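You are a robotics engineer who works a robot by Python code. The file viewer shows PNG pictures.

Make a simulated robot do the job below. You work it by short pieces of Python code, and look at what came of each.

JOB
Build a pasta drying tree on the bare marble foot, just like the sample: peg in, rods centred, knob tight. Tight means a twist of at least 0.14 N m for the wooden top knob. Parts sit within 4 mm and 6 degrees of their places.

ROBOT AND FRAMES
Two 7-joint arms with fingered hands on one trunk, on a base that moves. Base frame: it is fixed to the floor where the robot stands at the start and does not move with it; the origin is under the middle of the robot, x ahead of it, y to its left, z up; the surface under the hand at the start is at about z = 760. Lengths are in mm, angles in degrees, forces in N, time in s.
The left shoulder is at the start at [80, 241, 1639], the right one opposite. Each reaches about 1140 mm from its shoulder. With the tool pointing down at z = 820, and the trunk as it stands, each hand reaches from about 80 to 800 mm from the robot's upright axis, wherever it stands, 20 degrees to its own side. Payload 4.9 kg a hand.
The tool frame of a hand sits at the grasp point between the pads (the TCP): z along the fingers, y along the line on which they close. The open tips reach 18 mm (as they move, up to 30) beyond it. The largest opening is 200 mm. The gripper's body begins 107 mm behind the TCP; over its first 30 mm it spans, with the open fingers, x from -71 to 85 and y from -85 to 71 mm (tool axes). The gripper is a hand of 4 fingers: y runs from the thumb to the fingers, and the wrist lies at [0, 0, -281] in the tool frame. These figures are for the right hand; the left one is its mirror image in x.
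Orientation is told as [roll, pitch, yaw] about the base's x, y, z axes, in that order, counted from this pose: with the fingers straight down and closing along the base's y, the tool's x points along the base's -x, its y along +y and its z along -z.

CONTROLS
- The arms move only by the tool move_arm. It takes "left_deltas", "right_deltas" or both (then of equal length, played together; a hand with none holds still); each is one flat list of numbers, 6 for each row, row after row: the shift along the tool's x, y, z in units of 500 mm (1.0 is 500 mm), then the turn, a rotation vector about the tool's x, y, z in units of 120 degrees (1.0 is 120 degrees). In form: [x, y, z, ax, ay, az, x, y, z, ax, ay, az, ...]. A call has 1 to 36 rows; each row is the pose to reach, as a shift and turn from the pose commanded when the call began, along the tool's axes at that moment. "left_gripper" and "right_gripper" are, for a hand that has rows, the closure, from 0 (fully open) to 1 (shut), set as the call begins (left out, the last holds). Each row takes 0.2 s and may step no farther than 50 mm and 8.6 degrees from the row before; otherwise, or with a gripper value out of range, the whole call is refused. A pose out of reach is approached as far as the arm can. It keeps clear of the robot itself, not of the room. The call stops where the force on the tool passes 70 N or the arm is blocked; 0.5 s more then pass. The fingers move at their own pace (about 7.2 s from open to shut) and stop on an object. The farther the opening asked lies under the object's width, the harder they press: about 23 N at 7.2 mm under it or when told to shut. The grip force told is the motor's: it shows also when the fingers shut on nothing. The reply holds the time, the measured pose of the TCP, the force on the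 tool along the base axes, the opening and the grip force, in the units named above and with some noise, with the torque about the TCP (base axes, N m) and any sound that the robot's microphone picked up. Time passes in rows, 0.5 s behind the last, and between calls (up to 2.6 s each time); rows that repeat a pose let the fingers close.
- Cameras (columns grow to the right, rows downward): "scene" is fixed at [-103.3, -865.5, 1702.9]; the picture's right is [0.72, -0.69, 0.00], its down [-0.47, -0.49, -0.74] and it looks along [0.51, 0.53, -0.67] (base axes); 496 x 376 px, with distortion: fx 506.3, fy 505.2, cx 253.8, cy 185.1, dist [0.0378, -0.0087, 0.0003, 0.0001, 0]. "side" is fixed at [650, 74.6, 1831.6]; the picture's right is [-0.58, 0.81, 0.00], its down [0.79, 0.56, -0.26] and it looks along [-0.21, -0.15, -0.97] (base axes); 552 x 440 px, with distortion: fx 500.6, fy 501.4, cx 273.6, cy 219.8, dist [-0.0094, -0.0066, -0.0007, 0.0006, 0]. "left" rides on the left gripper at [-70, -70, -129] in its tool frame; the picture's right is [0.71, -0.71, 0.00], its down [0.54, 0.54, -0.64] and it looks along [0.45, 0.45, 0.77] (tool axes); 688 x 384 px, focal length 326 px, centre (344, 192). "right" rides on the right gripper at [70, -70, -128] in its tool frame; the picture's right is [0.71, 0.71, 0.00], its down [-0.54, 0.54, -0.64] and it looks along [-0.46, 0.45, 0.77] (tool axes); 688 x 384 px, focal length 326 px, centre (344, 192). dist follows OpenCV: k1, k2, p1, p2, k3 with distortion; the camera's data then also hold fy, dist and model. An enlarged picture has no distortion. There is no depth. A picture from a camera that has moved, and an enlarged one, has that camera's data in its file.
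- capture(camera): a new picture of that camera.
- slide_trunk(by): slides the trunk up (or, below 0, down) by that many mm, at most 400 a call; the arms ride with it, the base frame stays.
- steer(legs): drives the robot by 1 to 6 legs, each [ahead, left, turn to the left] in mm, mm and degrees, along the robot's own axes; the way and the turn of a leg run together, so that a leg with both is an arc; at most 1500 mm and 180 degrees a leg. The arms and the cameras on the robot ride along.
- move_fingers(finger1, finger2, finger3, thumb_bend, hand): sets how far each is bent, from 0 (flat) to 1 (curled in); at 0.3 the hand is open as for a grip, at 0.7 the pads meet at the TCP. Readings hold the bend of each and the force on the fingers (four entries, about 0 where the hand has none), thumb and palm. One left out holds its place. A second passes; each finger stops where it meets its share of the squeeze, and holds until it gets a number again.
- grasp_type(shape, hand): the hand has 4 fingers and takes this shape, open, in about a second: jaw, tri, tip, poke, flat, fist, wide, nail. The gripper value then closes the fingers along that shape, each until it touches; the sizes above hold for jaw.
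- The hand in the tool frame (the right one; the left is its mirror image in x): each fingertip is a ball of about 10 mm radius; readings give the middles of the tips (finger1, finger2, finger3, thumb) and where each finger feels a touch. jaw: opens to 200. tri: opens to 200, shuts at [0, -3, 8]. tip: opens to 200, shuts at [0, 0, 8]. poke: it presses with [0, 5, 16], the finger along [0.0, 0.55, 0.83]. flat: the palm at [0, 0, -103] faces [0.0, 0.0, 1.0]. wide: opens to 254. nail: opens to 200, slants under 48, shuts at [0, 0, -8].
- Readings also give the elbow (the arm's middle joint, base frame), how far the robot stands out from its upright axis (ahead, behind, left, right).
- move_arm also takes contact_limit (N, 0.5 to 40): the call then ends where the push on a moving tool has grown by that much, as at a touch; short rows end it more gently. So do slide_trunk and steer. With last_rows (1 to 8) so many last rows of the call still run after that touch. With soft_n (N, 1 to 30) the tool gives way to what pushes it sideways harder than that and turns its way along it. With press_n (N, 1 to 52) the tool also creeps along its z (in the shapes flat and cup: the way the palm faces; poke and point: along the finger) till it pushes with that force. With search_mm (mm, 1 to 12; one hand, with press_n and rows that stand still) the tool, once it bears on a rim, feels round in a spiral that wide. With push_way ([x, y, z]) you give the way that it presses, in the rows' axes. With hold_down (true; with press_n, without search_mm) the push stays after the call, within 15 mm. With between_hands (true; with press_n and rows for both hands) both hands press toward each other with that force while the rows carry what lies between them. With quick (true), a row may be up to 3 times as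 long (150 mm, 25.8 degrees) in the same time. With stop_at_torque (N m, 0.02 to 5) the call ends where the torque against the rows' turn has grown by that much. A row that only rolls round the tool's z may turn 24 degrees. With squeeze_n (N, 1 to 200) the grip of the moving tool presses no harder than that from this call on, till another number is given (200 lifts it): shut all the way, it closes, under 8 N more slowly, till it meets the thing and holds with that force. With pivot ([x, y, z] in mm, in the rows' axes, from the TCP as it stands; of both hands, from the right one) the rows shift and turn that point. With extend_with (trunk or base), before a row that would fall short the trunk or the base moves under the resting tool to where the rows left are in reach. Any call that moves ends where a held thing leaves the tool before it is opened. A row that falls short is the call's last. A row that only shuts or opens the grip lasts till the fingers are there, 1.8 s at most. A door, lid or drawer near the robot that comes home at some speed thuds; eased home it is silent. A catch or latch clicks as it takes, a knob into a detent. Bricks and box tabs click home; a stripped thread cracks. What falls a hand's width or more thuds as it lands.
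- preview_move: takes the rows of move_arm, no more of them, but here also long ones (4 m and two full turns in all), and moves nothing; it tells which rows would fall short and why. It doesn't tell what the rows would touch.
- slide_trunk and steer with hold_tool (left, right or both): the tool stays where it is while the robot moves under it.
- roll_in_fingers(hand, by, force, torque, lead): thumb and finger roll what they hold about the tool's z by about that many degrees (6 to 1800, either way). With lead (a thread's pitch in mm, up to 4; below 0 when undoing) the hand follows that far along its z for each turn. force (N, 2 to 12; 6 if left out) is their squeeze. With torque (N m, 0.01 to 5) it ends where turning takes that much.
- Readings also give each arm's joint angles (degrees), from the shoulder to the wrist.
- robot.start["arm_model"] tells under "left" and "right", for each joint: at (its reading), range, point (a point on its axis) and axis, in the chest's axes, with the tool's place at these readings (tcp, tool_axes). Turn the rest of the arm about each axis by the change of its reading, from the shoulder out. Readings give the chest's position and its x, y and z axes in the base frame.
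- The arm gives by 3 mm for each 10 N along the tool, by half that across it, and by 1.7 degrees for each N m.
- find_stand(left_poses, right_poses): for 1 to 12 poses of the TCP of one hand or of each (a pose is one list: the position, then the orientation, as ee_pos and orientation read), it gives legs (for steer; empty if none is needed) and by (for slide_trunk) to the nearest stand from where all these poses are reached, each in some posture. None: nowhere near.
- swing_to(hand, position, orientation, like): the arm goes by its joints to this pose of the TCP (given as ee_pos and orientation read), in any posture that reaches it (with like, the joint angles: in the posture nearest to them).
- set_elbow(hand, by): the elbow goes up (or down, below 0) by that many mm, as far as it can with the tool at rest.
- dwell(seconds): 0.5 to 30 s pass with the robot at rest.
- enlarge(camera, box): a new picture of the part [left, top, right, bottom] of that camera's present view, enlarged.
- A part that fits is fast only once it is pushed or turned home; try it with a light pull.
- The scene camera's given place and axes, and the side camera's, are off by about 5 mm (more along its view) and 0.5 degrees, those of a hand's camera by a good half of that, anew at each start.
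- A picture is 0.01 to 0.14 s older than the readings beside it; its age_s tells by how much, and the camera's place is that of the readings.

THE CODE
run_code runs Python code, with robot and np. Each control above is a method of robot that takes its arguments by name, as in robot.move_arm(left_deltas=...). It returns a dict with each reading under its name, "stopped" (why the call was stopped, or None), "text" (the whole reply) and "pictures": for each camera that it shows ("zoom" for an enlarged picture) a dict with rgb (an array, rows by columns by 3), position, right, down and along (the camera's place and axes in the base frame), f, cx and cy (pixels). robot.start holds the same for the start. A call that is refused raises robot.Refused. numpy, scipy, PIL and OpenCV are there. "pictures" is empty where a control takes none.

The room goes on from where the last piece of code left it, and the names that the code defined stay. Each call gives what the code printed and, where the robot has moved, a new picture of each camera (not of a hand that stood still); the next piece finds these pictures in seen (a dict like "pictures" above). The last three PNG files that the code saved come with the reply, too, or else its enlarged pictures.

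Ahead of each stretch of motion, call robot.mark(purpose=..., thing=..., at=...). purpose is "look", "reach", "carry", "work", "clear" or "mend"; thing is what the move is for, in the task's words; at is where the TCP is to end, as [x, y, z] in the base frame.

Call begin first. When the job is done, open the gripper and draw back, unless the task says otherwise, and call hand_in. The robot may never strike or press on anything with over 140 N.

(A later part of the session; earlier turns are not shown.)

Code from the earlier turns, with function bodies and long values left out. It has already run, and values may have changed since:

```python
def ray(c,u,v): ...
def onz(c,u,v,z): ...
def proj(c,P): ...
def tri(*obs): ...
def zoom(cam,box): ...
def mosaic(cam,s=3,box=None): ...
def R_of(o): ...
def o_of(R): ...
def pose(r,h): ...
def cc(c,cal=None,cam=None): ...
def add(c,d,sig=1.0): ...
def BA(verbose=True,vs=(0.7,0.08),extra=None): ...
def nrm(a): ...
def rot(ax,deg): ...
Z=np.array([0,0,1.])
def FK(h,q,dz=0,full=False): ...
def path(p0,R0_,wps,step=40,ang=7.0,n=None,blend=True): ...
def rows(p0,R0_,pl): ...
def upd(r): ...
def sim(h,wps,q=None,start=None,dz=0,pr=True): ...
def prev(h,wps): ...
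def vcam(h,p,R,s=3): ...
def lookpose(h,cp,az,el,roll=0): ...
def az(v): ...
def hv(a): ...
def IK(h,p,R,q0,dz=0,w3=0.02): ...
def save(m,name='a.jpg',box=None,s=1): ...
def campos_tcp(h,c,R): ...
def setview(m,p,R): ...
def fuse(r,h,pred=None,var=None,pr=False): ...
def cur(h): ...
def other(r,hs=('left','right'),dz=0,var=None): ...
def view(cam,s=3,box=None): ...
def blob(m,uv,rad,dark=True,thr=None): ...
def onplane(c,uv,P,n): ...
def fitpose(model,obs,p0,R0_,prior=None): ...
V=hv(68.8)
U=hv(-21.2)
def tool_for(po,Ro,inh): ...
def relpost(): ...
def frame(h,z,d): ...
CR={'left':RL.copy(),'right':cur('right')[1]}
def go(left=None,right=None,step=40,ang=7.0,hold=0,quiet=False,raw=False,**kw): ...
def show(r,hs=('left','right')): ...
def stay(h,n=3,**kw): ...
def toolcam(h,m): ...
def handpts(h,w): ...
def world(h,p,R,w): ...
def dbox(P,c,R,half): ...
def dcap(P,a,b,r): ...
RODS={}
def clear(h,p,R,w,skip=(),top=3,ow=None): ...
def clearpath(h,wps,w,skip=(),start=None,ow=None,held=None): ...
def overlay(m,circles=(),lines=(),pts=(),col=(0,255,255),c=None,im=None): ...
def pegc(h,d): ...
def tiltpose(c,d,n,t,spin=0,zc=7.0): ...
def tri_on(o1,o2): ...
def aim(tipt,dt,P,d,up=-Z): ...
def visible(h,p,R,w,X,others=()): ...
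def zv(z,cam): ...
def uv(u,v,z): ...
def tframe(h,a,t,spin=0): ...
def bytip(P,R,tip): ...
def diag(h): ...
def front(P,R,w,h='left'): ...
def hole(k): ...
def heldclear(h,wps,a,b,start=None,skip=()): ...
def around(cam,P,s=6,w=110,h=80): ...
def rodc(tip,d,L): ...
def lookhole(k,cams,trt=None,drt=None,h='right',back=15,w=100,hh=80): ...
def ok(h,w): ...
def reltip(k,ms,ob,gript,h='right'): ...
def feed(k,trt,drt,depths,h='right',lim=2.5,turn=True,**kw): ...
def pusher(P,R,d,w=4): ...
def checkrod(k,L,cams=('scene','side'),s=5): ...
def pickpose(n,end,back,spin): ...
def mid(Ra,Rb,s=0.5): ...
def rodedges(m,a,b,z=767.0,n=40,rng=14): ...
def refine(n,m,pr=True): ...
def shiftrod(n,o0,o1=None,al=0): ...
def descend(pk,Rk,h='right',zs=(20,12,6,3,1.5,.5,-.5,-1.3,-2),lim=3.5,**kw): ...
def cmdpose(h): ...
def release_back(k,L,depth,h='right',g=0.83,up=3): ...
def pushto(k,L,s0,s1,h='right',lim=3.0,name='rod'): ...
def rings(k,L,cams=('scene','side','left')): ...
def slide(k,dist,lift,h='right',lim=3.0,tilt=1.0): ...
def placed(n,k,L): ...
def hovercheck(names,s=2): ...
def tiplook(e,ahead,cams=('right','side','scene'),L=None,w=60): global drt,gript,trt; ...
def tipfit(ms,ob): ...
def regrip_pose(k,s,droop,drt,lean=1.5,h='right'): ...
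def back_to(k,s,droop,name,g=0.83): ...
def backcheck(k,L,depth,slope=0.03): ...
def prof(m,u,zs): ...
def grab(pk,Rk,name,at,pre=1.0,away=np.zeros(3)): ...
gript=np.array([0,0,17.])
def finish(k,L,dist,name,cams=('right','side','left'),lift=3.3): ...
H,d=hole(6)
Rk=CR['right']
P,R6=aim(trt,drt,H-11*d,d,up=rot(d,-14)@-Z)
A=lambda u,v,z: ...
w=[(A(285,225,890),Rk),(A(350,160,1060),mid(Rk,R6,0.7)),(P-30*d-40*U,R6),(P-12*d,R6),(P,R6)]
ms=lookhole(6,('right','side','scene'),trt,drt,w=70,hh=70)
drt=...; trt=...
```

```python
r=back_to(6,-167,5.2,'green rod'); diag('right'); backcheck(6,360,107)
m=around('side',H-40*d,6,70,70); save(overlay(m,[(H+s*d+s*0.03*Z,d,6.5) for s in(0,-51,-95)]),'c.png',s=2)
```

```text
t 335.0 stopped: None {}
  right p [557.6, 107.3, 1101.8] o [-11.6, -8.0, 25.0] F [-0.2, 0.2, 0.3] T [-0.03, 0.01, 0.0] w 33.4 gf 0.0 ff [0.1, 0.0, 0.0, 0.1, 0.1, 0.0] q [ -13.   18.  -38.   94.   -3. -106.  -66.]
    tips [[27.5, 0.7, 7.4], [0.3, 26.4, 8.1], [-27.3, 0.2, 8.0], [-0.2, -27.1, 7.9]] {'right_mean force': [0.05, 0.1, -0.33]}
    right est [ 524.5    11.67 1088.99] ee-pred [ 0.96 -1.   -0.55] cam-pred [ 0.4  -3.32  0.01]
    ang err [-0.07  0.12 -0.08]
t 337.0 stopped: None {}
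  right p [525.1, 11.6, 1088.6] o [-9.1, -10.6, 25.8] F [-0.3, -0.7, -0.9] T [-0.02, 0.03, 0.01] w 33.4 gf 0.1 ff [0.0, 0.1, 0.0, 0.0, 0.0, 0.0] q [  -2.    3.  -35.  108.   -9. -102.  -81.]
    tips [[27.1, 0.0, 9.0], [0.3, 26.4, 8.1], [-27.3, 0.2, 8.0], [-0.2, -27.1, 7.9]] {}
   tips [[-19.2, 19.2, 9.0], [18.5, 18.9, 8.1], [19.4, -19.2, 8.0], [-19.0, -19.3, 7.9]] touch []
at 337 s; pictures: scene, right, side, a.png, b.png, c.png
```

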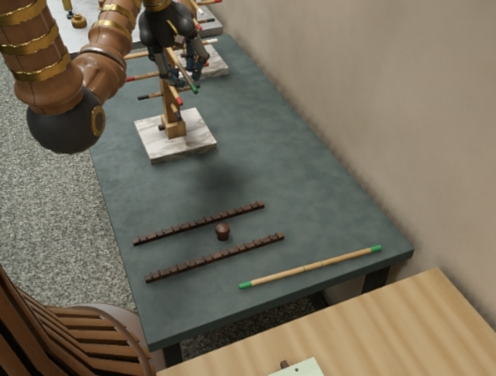

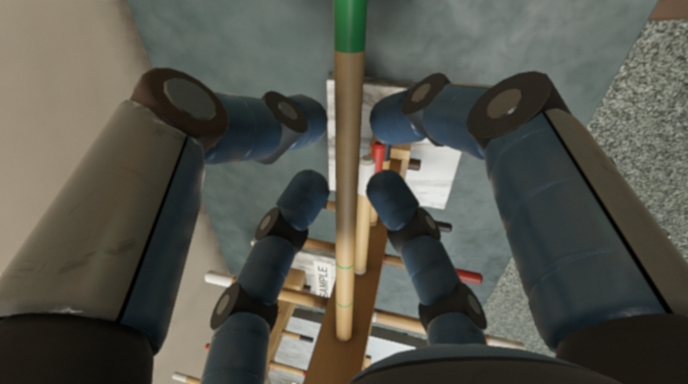

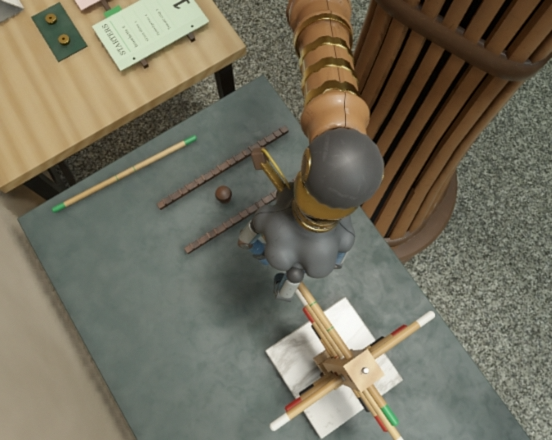

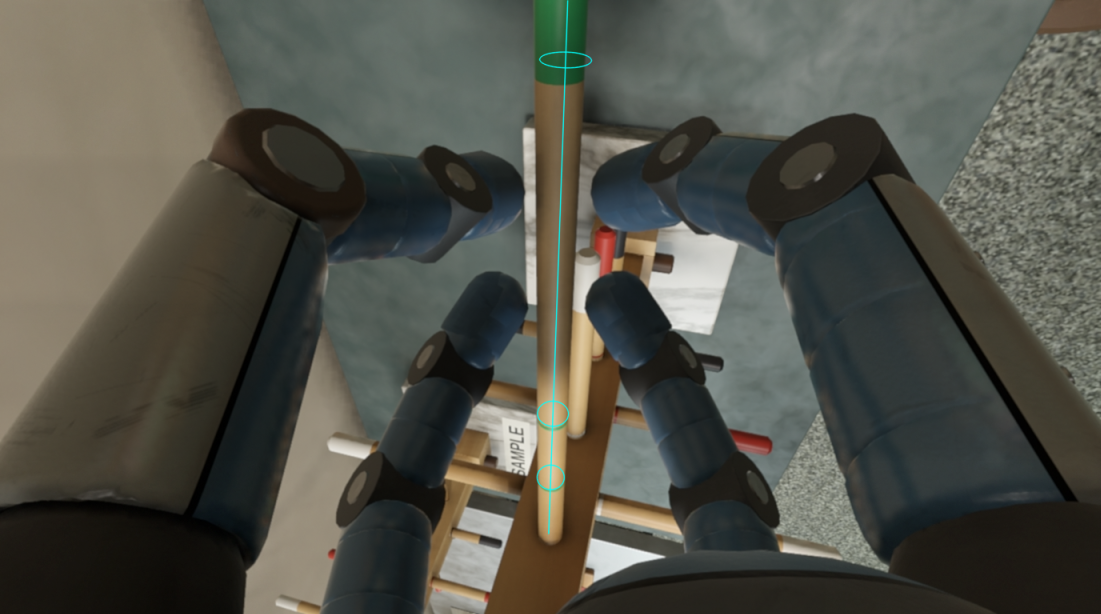

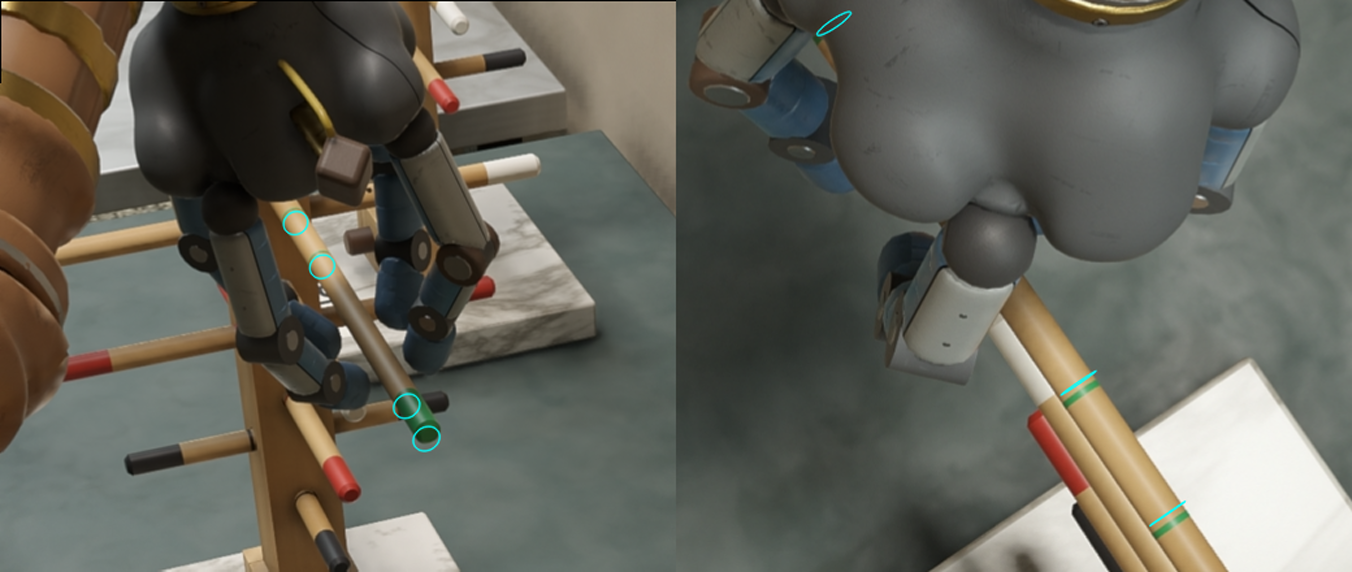

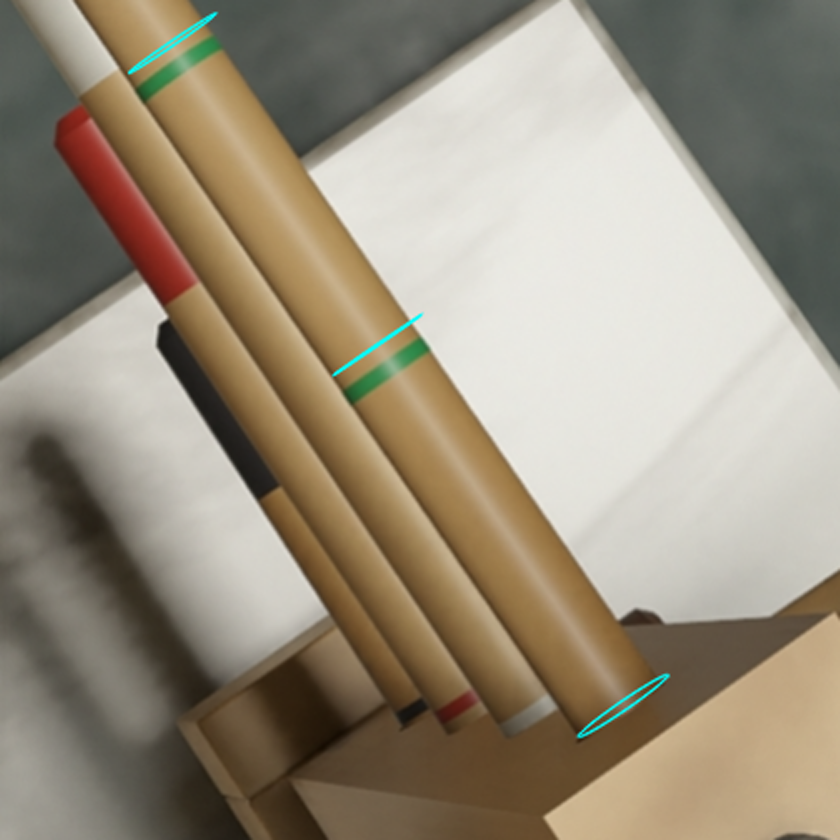

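```python
finish(6,360,90.3,'green rod')
```

```text
t 338.4 stopped: None {}
  right p [525.2, 12.1, 1088.1] o [-9.2, -10.6, 25.8] F [0.7, 0.5, 0.0] T [-0.02, -0.01, 0.01] w 17.7 gf 4.5 ff [0.0, 1.5, 1.2, 0.0, 0.4, 0.0] q [  -2.    3.  -35.  108.   -9. -102.  -81.]
    tips [[12.2, 0.4, 4.8], [-0.6, 13.4, 4.9], [-13.9, -0.8, 4.4], [0.4, -14.5, 6.5]] {'right_mean force': [0.14, 0.13, 0.15], 'right_touch': [None, [-0.9, 8.9, 0.6], [-10.2, 4.4, -1.1], [4.1, -9.7, -0.9]]}
   tips [[-8.3, 8.9, 4.8], [9.9, 9.1, 4.9], [9.3, -10.4, 4.4], [-10.5, -10.0, 6.5]] touch [None, [6.9, 5.7, 0.6], [10.3, -4.1, -1.1], [-9.8, -4.0, -0.9]]
at 338 s; pictures: scene, right, side
```

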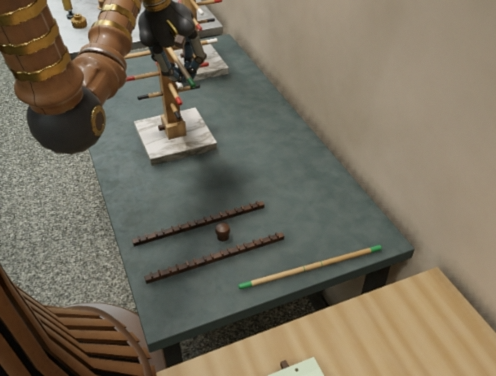

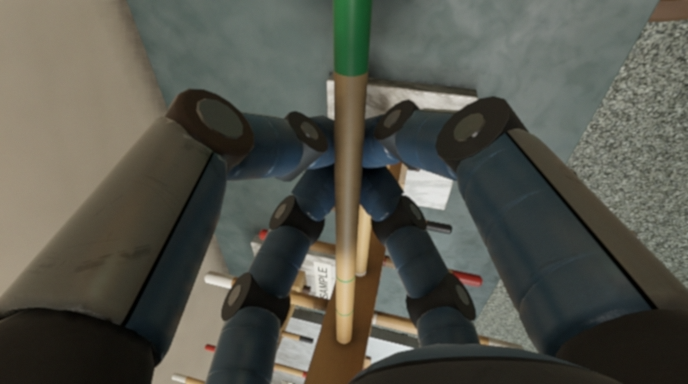

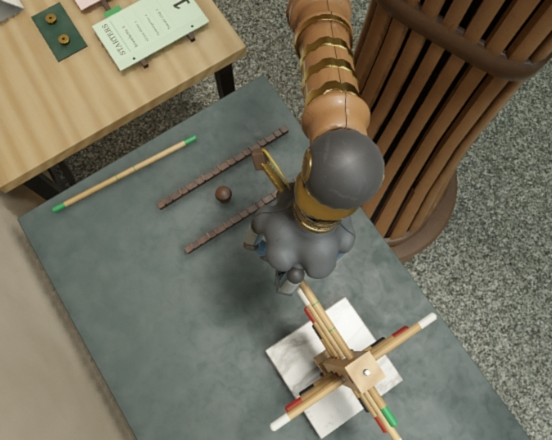

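```python
p,R=cur('right')
robot.mark(purpose='mend',thing='green rod',at=(p-3*R[:,2]).round().tolist())
r=go(right=[(p,CR['right']),(p-3*R[:,2],CR['right'])],raw=True,right_gripper=0.84,squeeze_n=200); diag('right')
def rodlevel(k,L,depth,cam2,w=60):
    H,d=hole(k); s=depth-L+30; Pc=H+s*d+s*0.025*Z
    ms={'right':around('right',Pc,3,120,120),cam2:around(cam2,Pc,6,w,w)}
    for c,m in ms.items(): print(c,proj(cc(m),Pc))
    save(np.hstack([overlay(m,[(Pc,d,6),(Pc-27.5*(d+0.025*Z),d,6)]) for m in ms.values()]),'a.png',s=2); return ms
ms=rodlevel(6,360,110,'scene')
m=around('side',H-40*d,6,70,70); save(overlay(m,[(H+s*d+s*0.03*Z,d,6.5) for s in(0,-51,-95)]),'c.png',s=1.5)
```

```text
right est [ 523.66   11.63 1091.6 ] ee-pred [-0.32 -0.39 -0.45] cam-pred [-0.85 -0.71  0.22]
    ang err [-0.14  0.05 -0.08]
t 339.8 stopped: None {}
  right p [523.5, 11.4, 1091.2] o [-9.2, -10.6, 25.8] F [0.0, -0.8, -0.4] T [0.0, -0.02, -0.01] w 30.8 gf 0.1 ff [0.0, 0.1, 0.1, 0.0, 0.1, 0.0] q [  -2.    3.  -35.  109.   -9. -102.  -81.]
    tips [[26.5, 0.2, 7.9], [-0.3, 26.1, 7.7], [-26.1, 0.6, 7.3], [0.2, -25.9, 7.8]] {}
   tips [[-18.6, 18.9, 7.9], [18.7, 18.2, 7.7], [18.9, -18.0, 7.3], [-18.5, -18.2, 7.8]] touch []
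right [182.52 135.24]
scene [183.87 185.41]
at 340 s; pictures: scene, right, side, a.png, c.png
```

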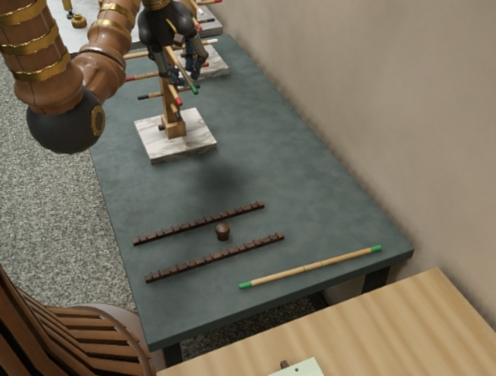

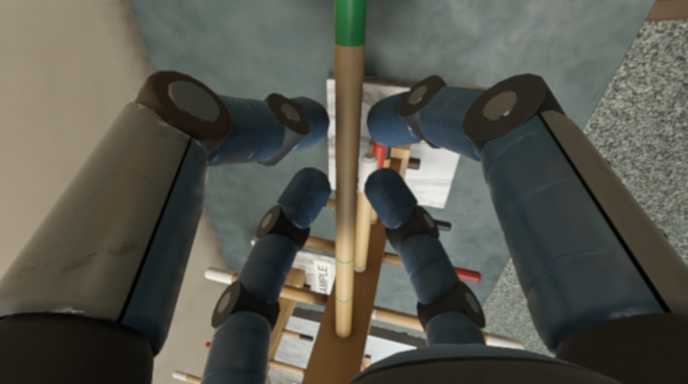

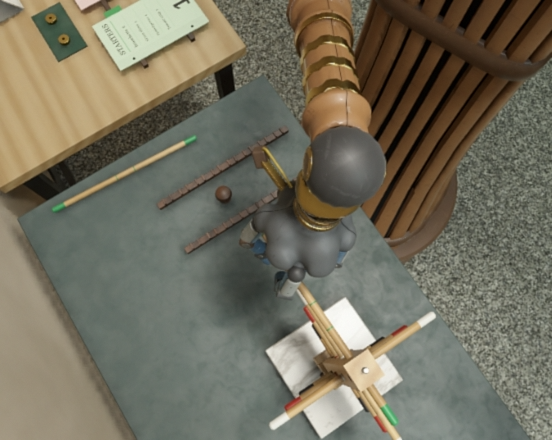

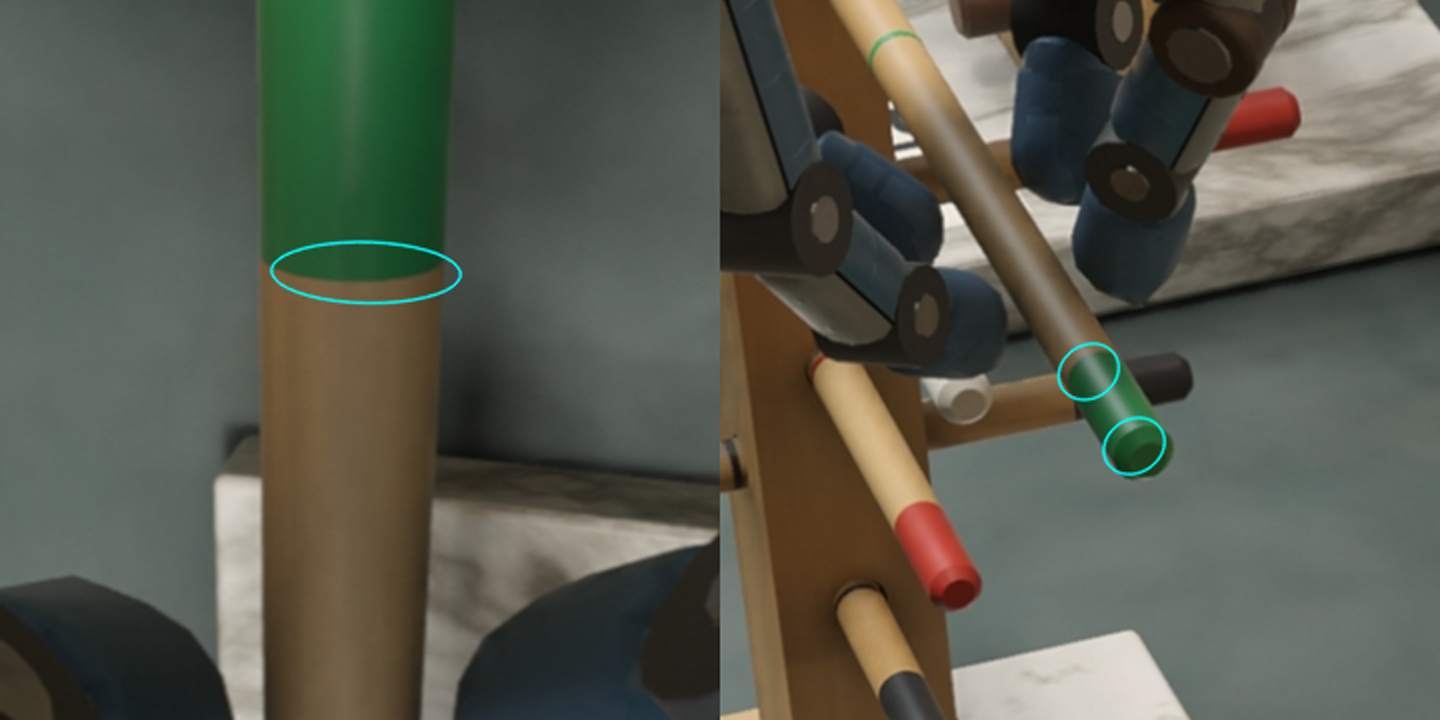

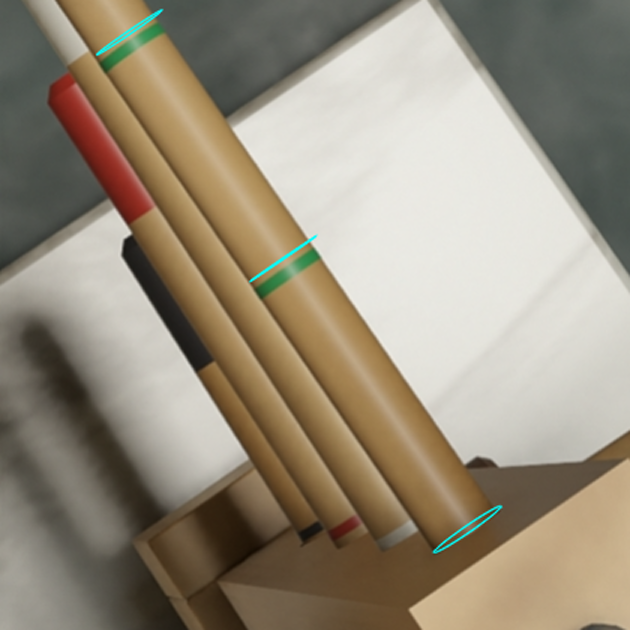

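```python
finish(6,360,90.8,'green rod',lift=2.8)
```

```text
t 341.1 stopped: None {}
  right p [523.7, 11.4, 1091.0] o [-9.2, -10.6, 25.8] F [0.2, 1.1, 1.2] T [0.02, 0.0, -0.01] w 18.0 gf 5.2 ff [4.3, 4.1, 3.6, 0.0, 4.7, 0.1] q [  -2.    3.  -35.  109.   -9. -102.  -81.]
    tips [[16.8, 2.3, 6.8], [1.6, 16.9, 6.9], [-16.6, -1.4, 7.1], [0.4, -17.8, 7.6]] {'right_mean force': [0.11, 0.03, 0.18], 'right_touch': [[12.0, -2.5, 9.2], [-4.5, 11.5, 8.4], [-11.5, 3.8, 7.6], [4.8, -12.8, 9.1]]}
   tips [[-10.3, 13.5, 6.8], [10.8, 13.1, 6.9], [10.7, -12.7, 7.1], [-12.9, -12.3, 7.6]] touch [[-10.3, 6.7, 9.2], [11.3, 4.9, 8.4], [10.8, -5.4, 7.6], [-12.4, -5.7, 9.1]]
    right est [ 524.83   16.98 1092.65] ee-pred [-31.86 -79.3   -2.28] cam-pred [-31.64 -79.99  -1.16]
    ang err [ 0.48  0.17 -0.08]
t 342.4 stopped: stopped in row 4 (right hand): the force on the tool changed by as much as was asked; the commanded pose now lies on the row's line, as far along as the tool got {'stopped in row 4 (right hand)': "the force on the tool changed by as much as was asked; the commanded pose now lies on the row's line, as far along as the tool got"}
  right p [524.6, 16.9, 1092.2] o [-9.3, -10.0, 25.8] F [-0.2, -2.0, 1.7] T [-0.02, 0.01, -0.05] w 18.5 gf 5.2 ff [5.5, 4.4, 5.2, 0.0, 5.1, 0.0] q [  -3.    4.  -35.  108.   -9. -103.  -80.]
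    tips [[17.8, 1.1, 6.4], [1.6, 16.9, 6.9], [-16.6, -1.4, 7.1], [0.4, -17.8, 7.6]] {'right_touch': [[12.7, -3.6, 8.6], [-3.9, 10.9, 8.5], [-11.5, 2.2, 8.1], [5.7, -12.8, 8.4]]}
   tips [[-11.8, 13.4, 6.4], [10.8, 13.1, 6.9], [10.7, -12.7, 7.1], [-12.9, -12.3, 7.6]] touch [[-11.5, 6.4, 8.6], [10.5, 4.9, 8.5], [9.7, -6.6, 8.1], [-13.1, -5.0, 8.4]]
moved 5.50671332325806
at 342 s; pictures: scene, right, side, b.png
```

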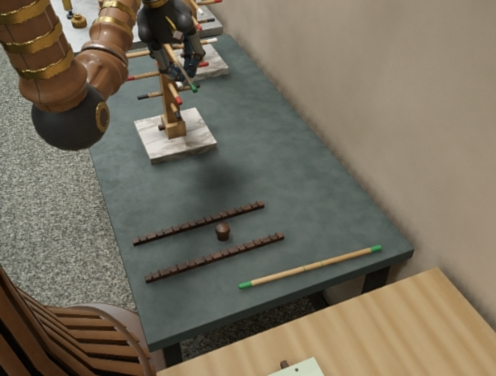

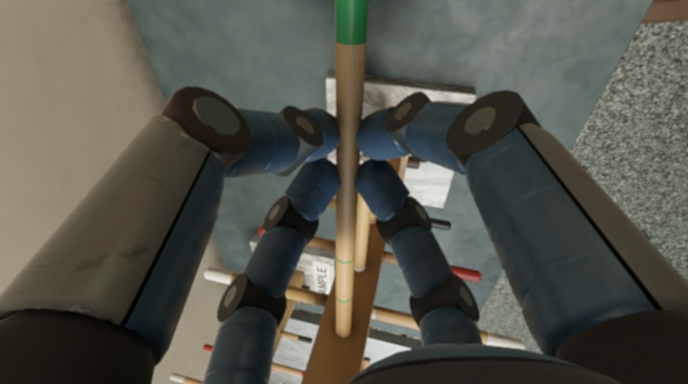

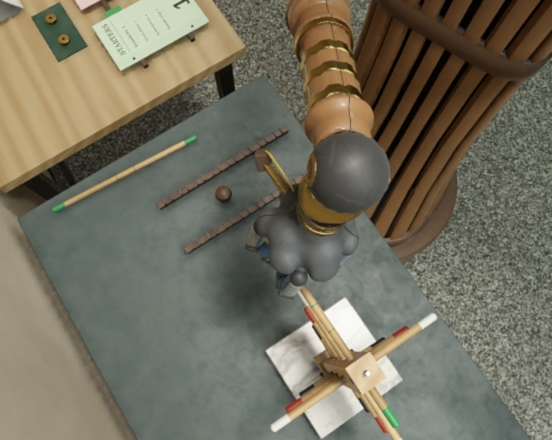

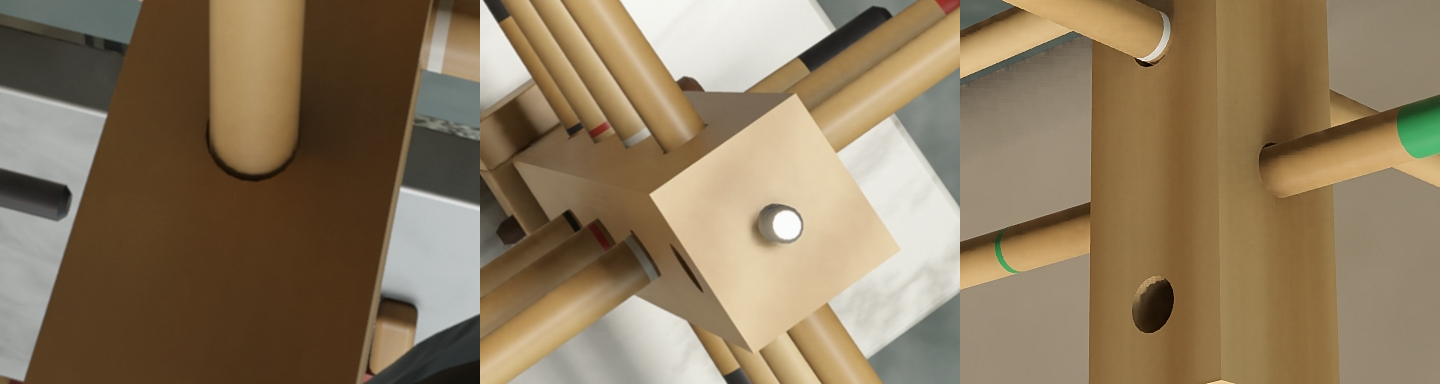

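```python
p,R=cur('right'); Rr=CR['right']; dist=85.0
pl=[(p+2*Z-0.5*d,Rr),(p+3.8*Z,Rr),(p+3.8*Z+3*d,Rr)]+[(p+s*d+(3.8-0.6*s/dist)*Z,Rr) for s in list(np.linspace(7,dist-2,17))+[dist]]
r=go(right=pl,raw=True,contact_limit=4); diag('right'); print('moved',(cur('right')[0]-p)@d)
rings(6,360,('right','side','left'))
```

```text
right est [ 554.96   95.02 1096.09] ee-pred [-1.27 -1.33 -0.4 ] cam-pred [-0.65 -3.09  0.98]
    ang err [-0.3  -0.28 -0.14]
t 347.1 stopped: None {}
  right p [554.3, 94.9, 1095.6] o [-9.9, -10.1, 25.8] F [-0.5, -1.2, 0.6] T [0.04, -0.03, -0.01] w 18.5 gf 4.6 ff [5.4, 5.5, 5.0, 0.0, 5.7, 0.0] q [ -10.   15.  -37.   97.   -4. -103.  -69.]
    tips [[17.8, 1.1, 6.4], [0.8, 17.4, 6.8], [-17.2, -1.1, 6.6], [0.4, -17.8, 7.6]] {'right_touch': [[12.9, -4.5, 9.2], [-3.6, 11.4, 10.1], [-12.8, 3.5, 8.2], [4.5, -12.3, 9.3]]}
   tips [[-11.8, 13.4, 6.4], [11.7, 12.9, 6.8], [11.4, -12.9, 6.6], [-12.9, -12.3, 7.6]] touch [[-12.3, 5.9, 9.2], [10.6, 5.5, 10.1], [11.5, -6.6, 8.2], [-11.9, -5.5, 9.3]]
moved 83.66443378982376
at 347 s; pictures: scene, right, side, b.png
```

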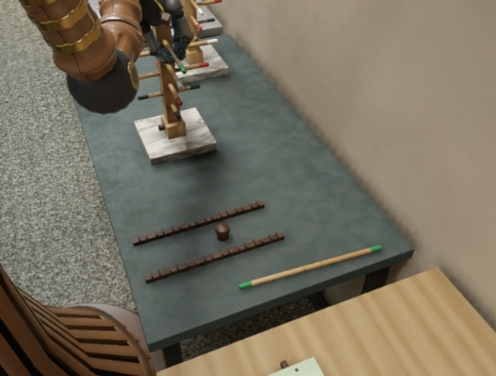

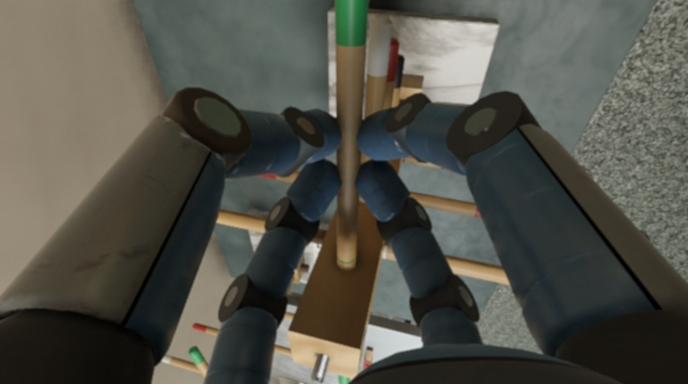

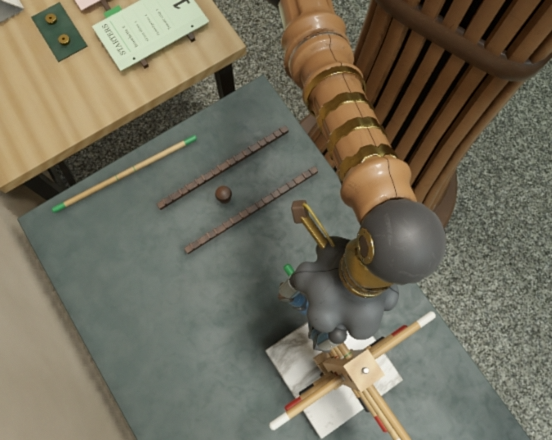

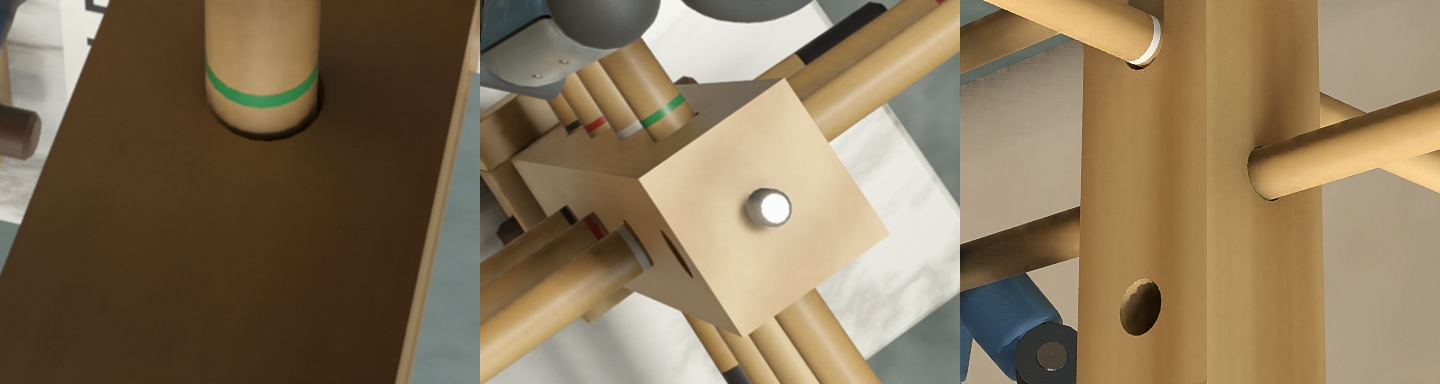

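```python
p,R=cur('right')
r=go(right=[(p+3.3*d+0.6*Z,CR['right'])],raw=True,contact_limit=3)
rings(6,360,('right','side','left'))
m=around('side',(RODS['G1'][0]+RODS['G1'][1])/2,4,160,100); refine('G1',m)
```

```text
right est [ 556.64   97.52 1096.57] ee-pred [ 1.24 -1.2  -0.3 ] cam-pred [ 1.06 -1.76 -0.31]
    ang err [-0.22 -0.21 -0.1 ]
t 347.7 stopped: None {}
  right p [557.4, 96.9, 1096.4] o [-9.9, -10.1, 25.8] F [0.2, 0.7, 0.5] T [0.0, -0.01, 0.03] w 18.5 gf 4.5 ff [5.5, 5.5, 4.4, 0.0, 6.2, 0.1] q [ -11.   15.  -37.   96.   -4. -103.  -69.]
    tips [[17.8, 1.1, 6.4], [0.7, 18.2, 7.5], [-17.2, -1.1, 6.6], [0.4, -17.8, 7.6]] {'right_touch': [[12.6, -3.5, 9.9], [-3.9, 11.0, 9.4], [-12.0, 3.6, 7.9], [5.3, -13.3, 8.8]]}
G1 side edges 40 s 34.0 326.0 offset ends [-1.42 -1.4 ] rms 0.02 width 13.0
at 348 s; pictures: scene, side, b.png
```

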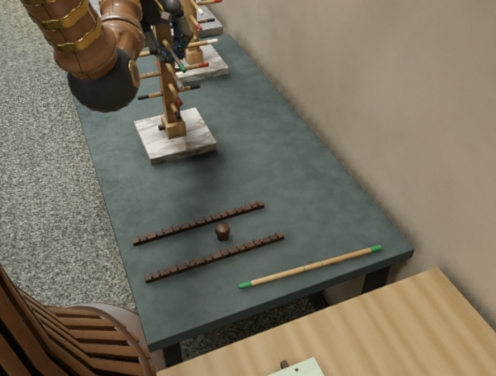

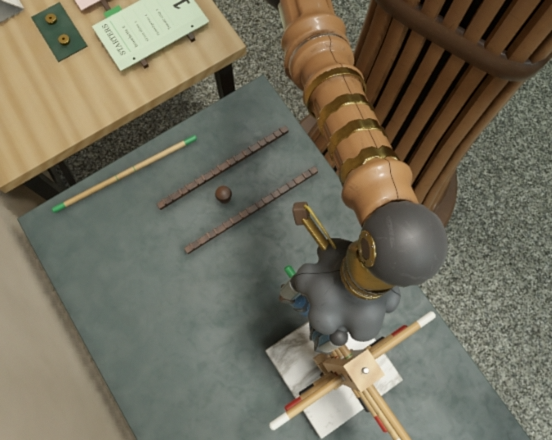

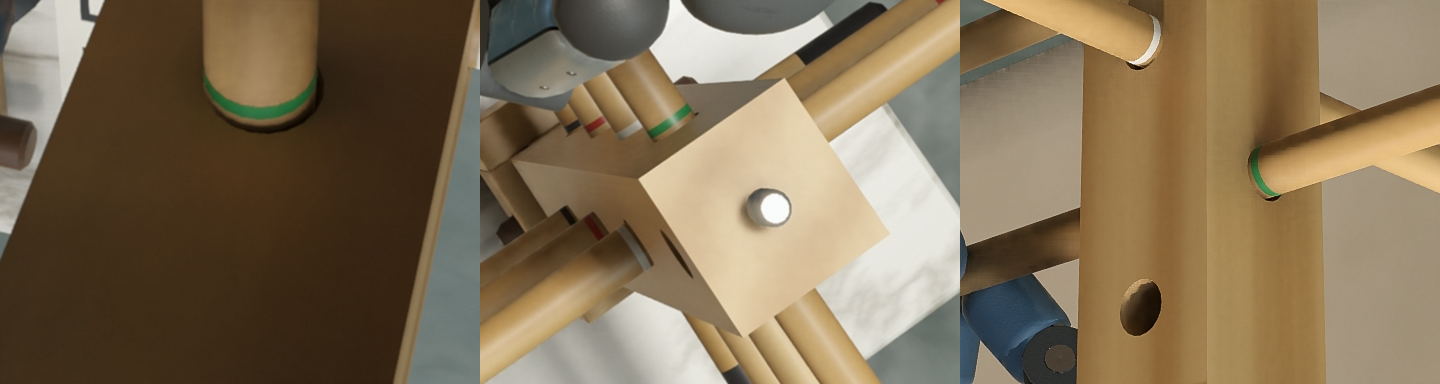

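```python
placed('G2',6,360)
shiftrod('G1',-1.4)
p,R=cur('right'); Rr=CR['right']
pk,Rk,e=pickpose('G1',1,180,0); print(pk,o_of(Rk))
w=[(p-24*Rr[:,2]-8*V,Rr),(p+34*Z-100*V-10*U,Rr),(p-210*V-15*Z+20*U,mid(Rr,Rk,0.25)),(pk+80*Z-4*U+12*V,mid(Rr,Rk,0.93)),(pk+28*Z,Rk)]
clearpath('right',w,36); q=sim('right',w+[(pk,Rk)]); ok('right',w+[(pk-3*Z,Rk)]); print(clear('right',pk,Rk,35,top=5))
clearpath('right',w[1:],36,start=w[0])
```

```text
[ 516.48 -426.54  779.5 ] [  0.     0.   -70.02]
  clear right [(3.2, 'G2', 'dist'), (20.6, 'G1', 'dist'), (24.1, 'post', 'mid'), (29.0, 'table', 'dist'), (41.4, 'stud', 'prox')]
  sim right [ 548.   92. 1120.] q [ -11.   15.  -36.  100.   -4. -106.  -70.] err 0.0 elbow [ 220. -185. 1278.]
  sim right [ 511.    8. 1131.] q [  -7.    4.  -31.  113.  -10. -108.  -82.] err 0.0 elbow [ 141. -209. 1257.]
  sim right [ 499. -106. 1082.] q [  -0.   -5.  -21.  115.  -11. -103.  -73.] err 0.0 elbow [  78. -222. 1252.]
  sim right [ 517. -414.  860.] q [ 20.   4.   2.  76.  -1. -78. -48.] err 0.0 elbow [ 145. -262. 1258.]
  sim right [ 516. -427.  808.] q [ 21.   8.   3.  63.  -0. -71. -44.] err 0.0 elbow [ 172. -275. 1264.]
  sim right [ 516. -427.  780.] q [ 21.  10.   3.  56.  -0. -66. -44.] err 0.0 elbow [ 188. -281. 1268.]
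[(1.0, 'table', 'dist'), (2.9, 'G1', 'dist'), (55.4, 'rail0', 'mid'), (137.9, 'knob', 'prox'), (163.2, 'rail1', 'prox')]
  clear right [(15.1, 'G2', 'dist'), (20.6, 'G1', 'dist'), (29.0, 'table', 'dist'), (41.8, 'post', 'mid'), (53.7, 'stud', 'prox')]
at 348 s; pictures: scene, side
```

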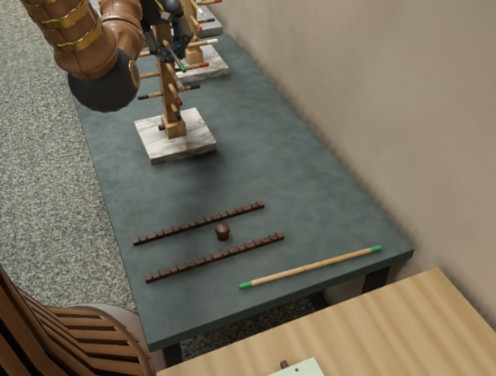

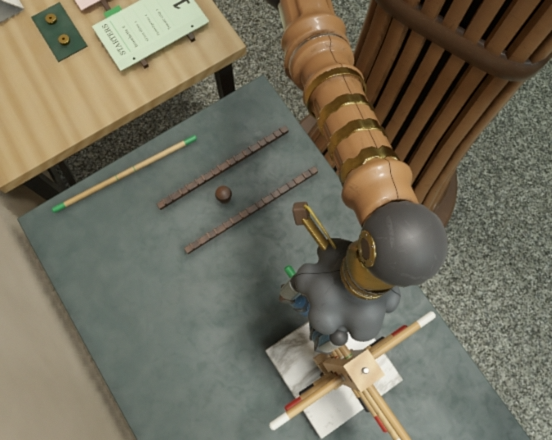

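```python
robot.mark(purpose='clear',thing='green rod',at=w[1][0].round().tolist())
stay('right',1,right_gripper=0.83,squeeze_n=200)
robot.mark(purpose='reach',thing='second green rod',at=pk.round().tolist())
r=go(right=w,step=40,ang=7.5); diag('right')
m=hovercheck(['G1']); print(cmdpose('right'))
```

```text
t 348.9 stopped: None {}
  right p [557.4, 96.8, 1096.5] o [-9.8, -10.1, 25.8] F [-0.3, 0.3, 0.1] T [0.02, -0.01, 0.03] w 34.3 gf 0.0 ff [0.0, 0.0, 0.1, 0.0, 0.0, 0.0] q [ -11.   15.  -37.   97.   -4. -103.  -69.]
    tips [[27.2, 0.0, 8.0], [1.6, 26.3, 8.1], [-26.2, -0.4, 9.0], [-0.6, -26.5, 8.1]] {'right_mean force': [0.02, -0.16, -0.07]}
    right est [ 517.67 -426.01  808.28] ee-pred [1.32 0.34 0.7 ] cam-pred [1.32 0.97 1.12]
    ang err [-0.14  0.38  0.12]
t 353.2 stopped: None {}
  right p [517.8, -426.2, 808.2] o [-0.4, 0.0, -69.9] F [-0.3, 0.2, 0.2] T [-0.01, -0.02, -0.02] w 34.5 gf 0.1 ff [0.1, 0.0, 0.0, 0.0, 0.0, 0.0] q [ 26.   7.  -3.  64.   0. -71. -43.]
    tips [[26.3, -0.5, 7.2], [0.4, 26.7, 8.5], [-26.2, -0.4, 9.0], [-0.6, -26.5, 8.1]] {}
   tips [[-19.0, 18.2, 7.2], [18.6, 19.2, 8.5], [18.2, -18.8, 9.0], [-18.3, -19.2, 8.1]] touch []
G1 right edges 27 s 34.0 236.0 offset ends [0.86 0.55] rms 0.06 width 12.8
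[ 517.17 -426.16  807.95]
at 353 s; pictures: scene, right, side, a.png
```

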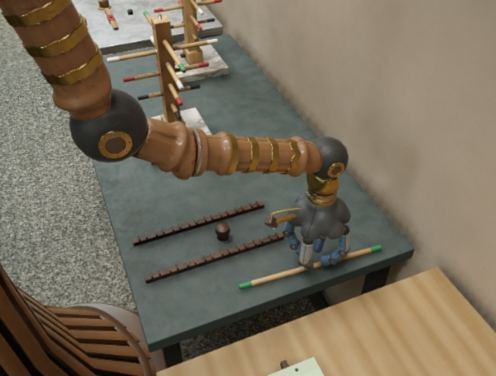

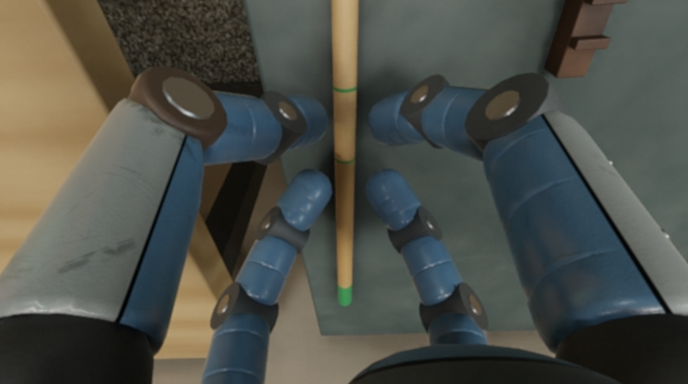

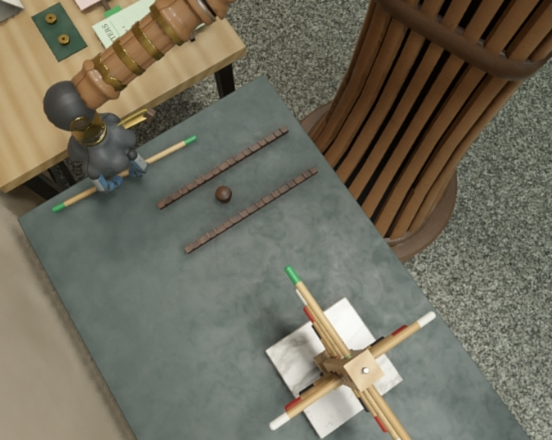

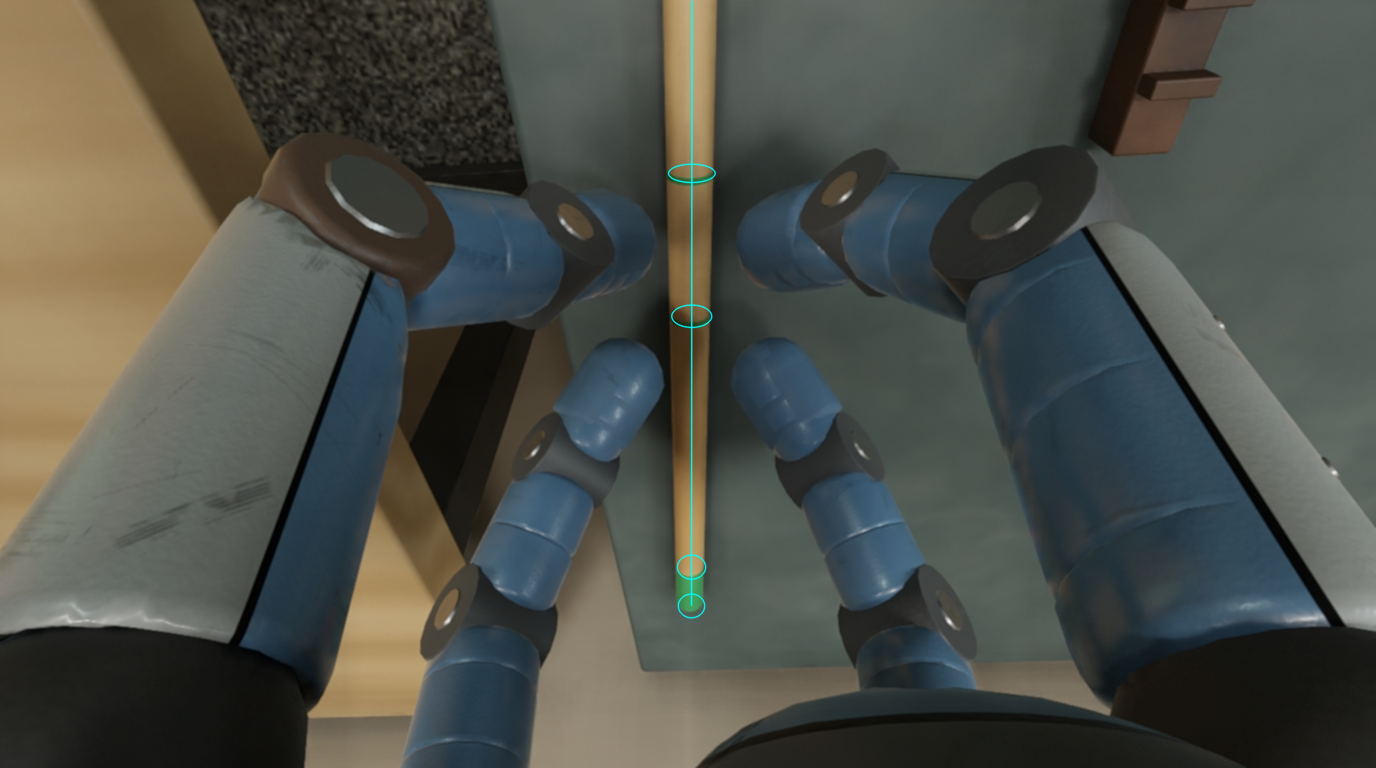

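```python
shiftrod('G1',0.6)
pk,Rk,e=pickpose('G1',1,179,0)
H,d=hole(7)
if grab(pk,Rk,'second green rod',H-60*d+15*Z): ms=tiplook(e,181)
```

```text
right est [ 515.73 -427.08  779.87] ee-pred [ 0.58 -0.24  2.4 ] cam-pred [ 0.17 -0.69  4.36]
    ang err [-0.07  0.19  0.22]
t 356.1 stopped: stopped in row 10 (right hand): the force on the tool changed by as much as was asked; the commanded pose now lies on the row's line, as far along as the tool got {'stopped in row 10 (right hand)': "the force on the tool changed by as much as was asked; the commanded pose now lies on the row's line, as far along as the tool got"}
  right p [515.9, -426.9, 779.1] o [-0.2, 0.0, -69.8] F [0.3, 0.3, 0.3] T [-0.03, 0.01, 0.02] w 35.2 gf 0.1 ff [0.1, 0.1, 0.1, 0.0, 0.6, 0.0] q [ 26.   9.  -3.  57.   0. -66. -43.]
    tips [[26.9, -0.1, 7.7], [0.1, 27.5, 8.3], [-26.2, -0.4, 9.0], [-0.6, -26.5, 8.1]] {'right_touch': [None, None, None, [1.0, -28.0, 19.5]]}
   tips [[-19.1, 19.0, 7.7], [19.4, 19.5, 8.3], [18.2, -18.8, 9.0], [-18.3, -19.2, 8.1]] touch [None, None, None, [-20.5, -19.1, 19.5]]
t 358.6 stopped: None {}
  right p [515.4, -427.1, 778.7] o [-0.1, -0.1, -69.8] F [0.1, -0.3, 2.7] T [0.02, 0.01, 0.01] w 19.5 gf 5.5 ff [3.9, 3.1, 3.6, 0.0, 3.8, 0.0] q [ 26.   9.  -3.  57.   0. -66. -43.]
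    tips [[16.7, 0.8, 6.2], [0.6, 16.9, 5.5], [-15.9, -0.9, 6.8], [-0.6, -16.5, 6.8]] {'right_mean force': [-0.42, -0.12, 2.58], 'right_touch': [[12.0, -3.5, 10.3], [-3.3, 10.9, 9.7], [-11.3, 3.8, 9.9], [4.4, -12.4, 9.7]]}
   tips [[-11.2, 12.4, 6.2], [11.5, 12.4, 5.5], [10.6, -11.9, 6.8], [-11.2, -12.1, 6.8]] touch [[-11.0, 6.0, 10.3], [10.0, 5.4, 9.7], [10.7, -5.3, 9.9], [-11.9, -5.7, 9.7]]
    right est [ 515.17 -427.78  807.29] ee-pred [ 0.18 -1.13 -2.47] cam-pred [-1.15 -0.1  -1.89]
    ang err [-0.12  0.04  0.09]
t 360.5 stopped: None {}
  right p [515.6, -428.4, 806.4] o [-0.2, -0.1, -69.8] F [-0.3, -0.3, -0.4] T [-0.01, 0.01, 0.0] w 18.0 gf 9.5 ff [4.9, 5.6, 6.0, 0.1, 4.4, 0.1] q [ 26.   7.  -3.  65.   0. -71. -43.]
    tips [[14.1, 1.8, 5.4], [2.6, 14.8, 5.2], [-14.5, -2.8, 5.9], [-0.3, -14.7, 5.5]] {'right_touch': [[10.5, 0.0, 12.9], [-1.5, 10.1, 13.0], [-9.9, 1.0, 14.1], [3.2, -12.2, 14.3]]}
   tips [[-8.7, 11.2, 5.4], [8.6, 12.3, 5.2], [8.3, -12.2, 5.9], [-10.2, -10.6, 5.5]] touch [[-7.4, 7.4, 12.9], [8.2, 6.1, 13.0], [7.7, -6.3, 14.1], [-10.9, -6.4, 14.3]]
right [181.18 227.01] [181.92 123.9 ]
side [148.31 200.91] [218.6  165.16]
scene [207.48 177.5 ] [145.96 194.82]
at 361 s; pictures: scene, right, side, a.png
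```

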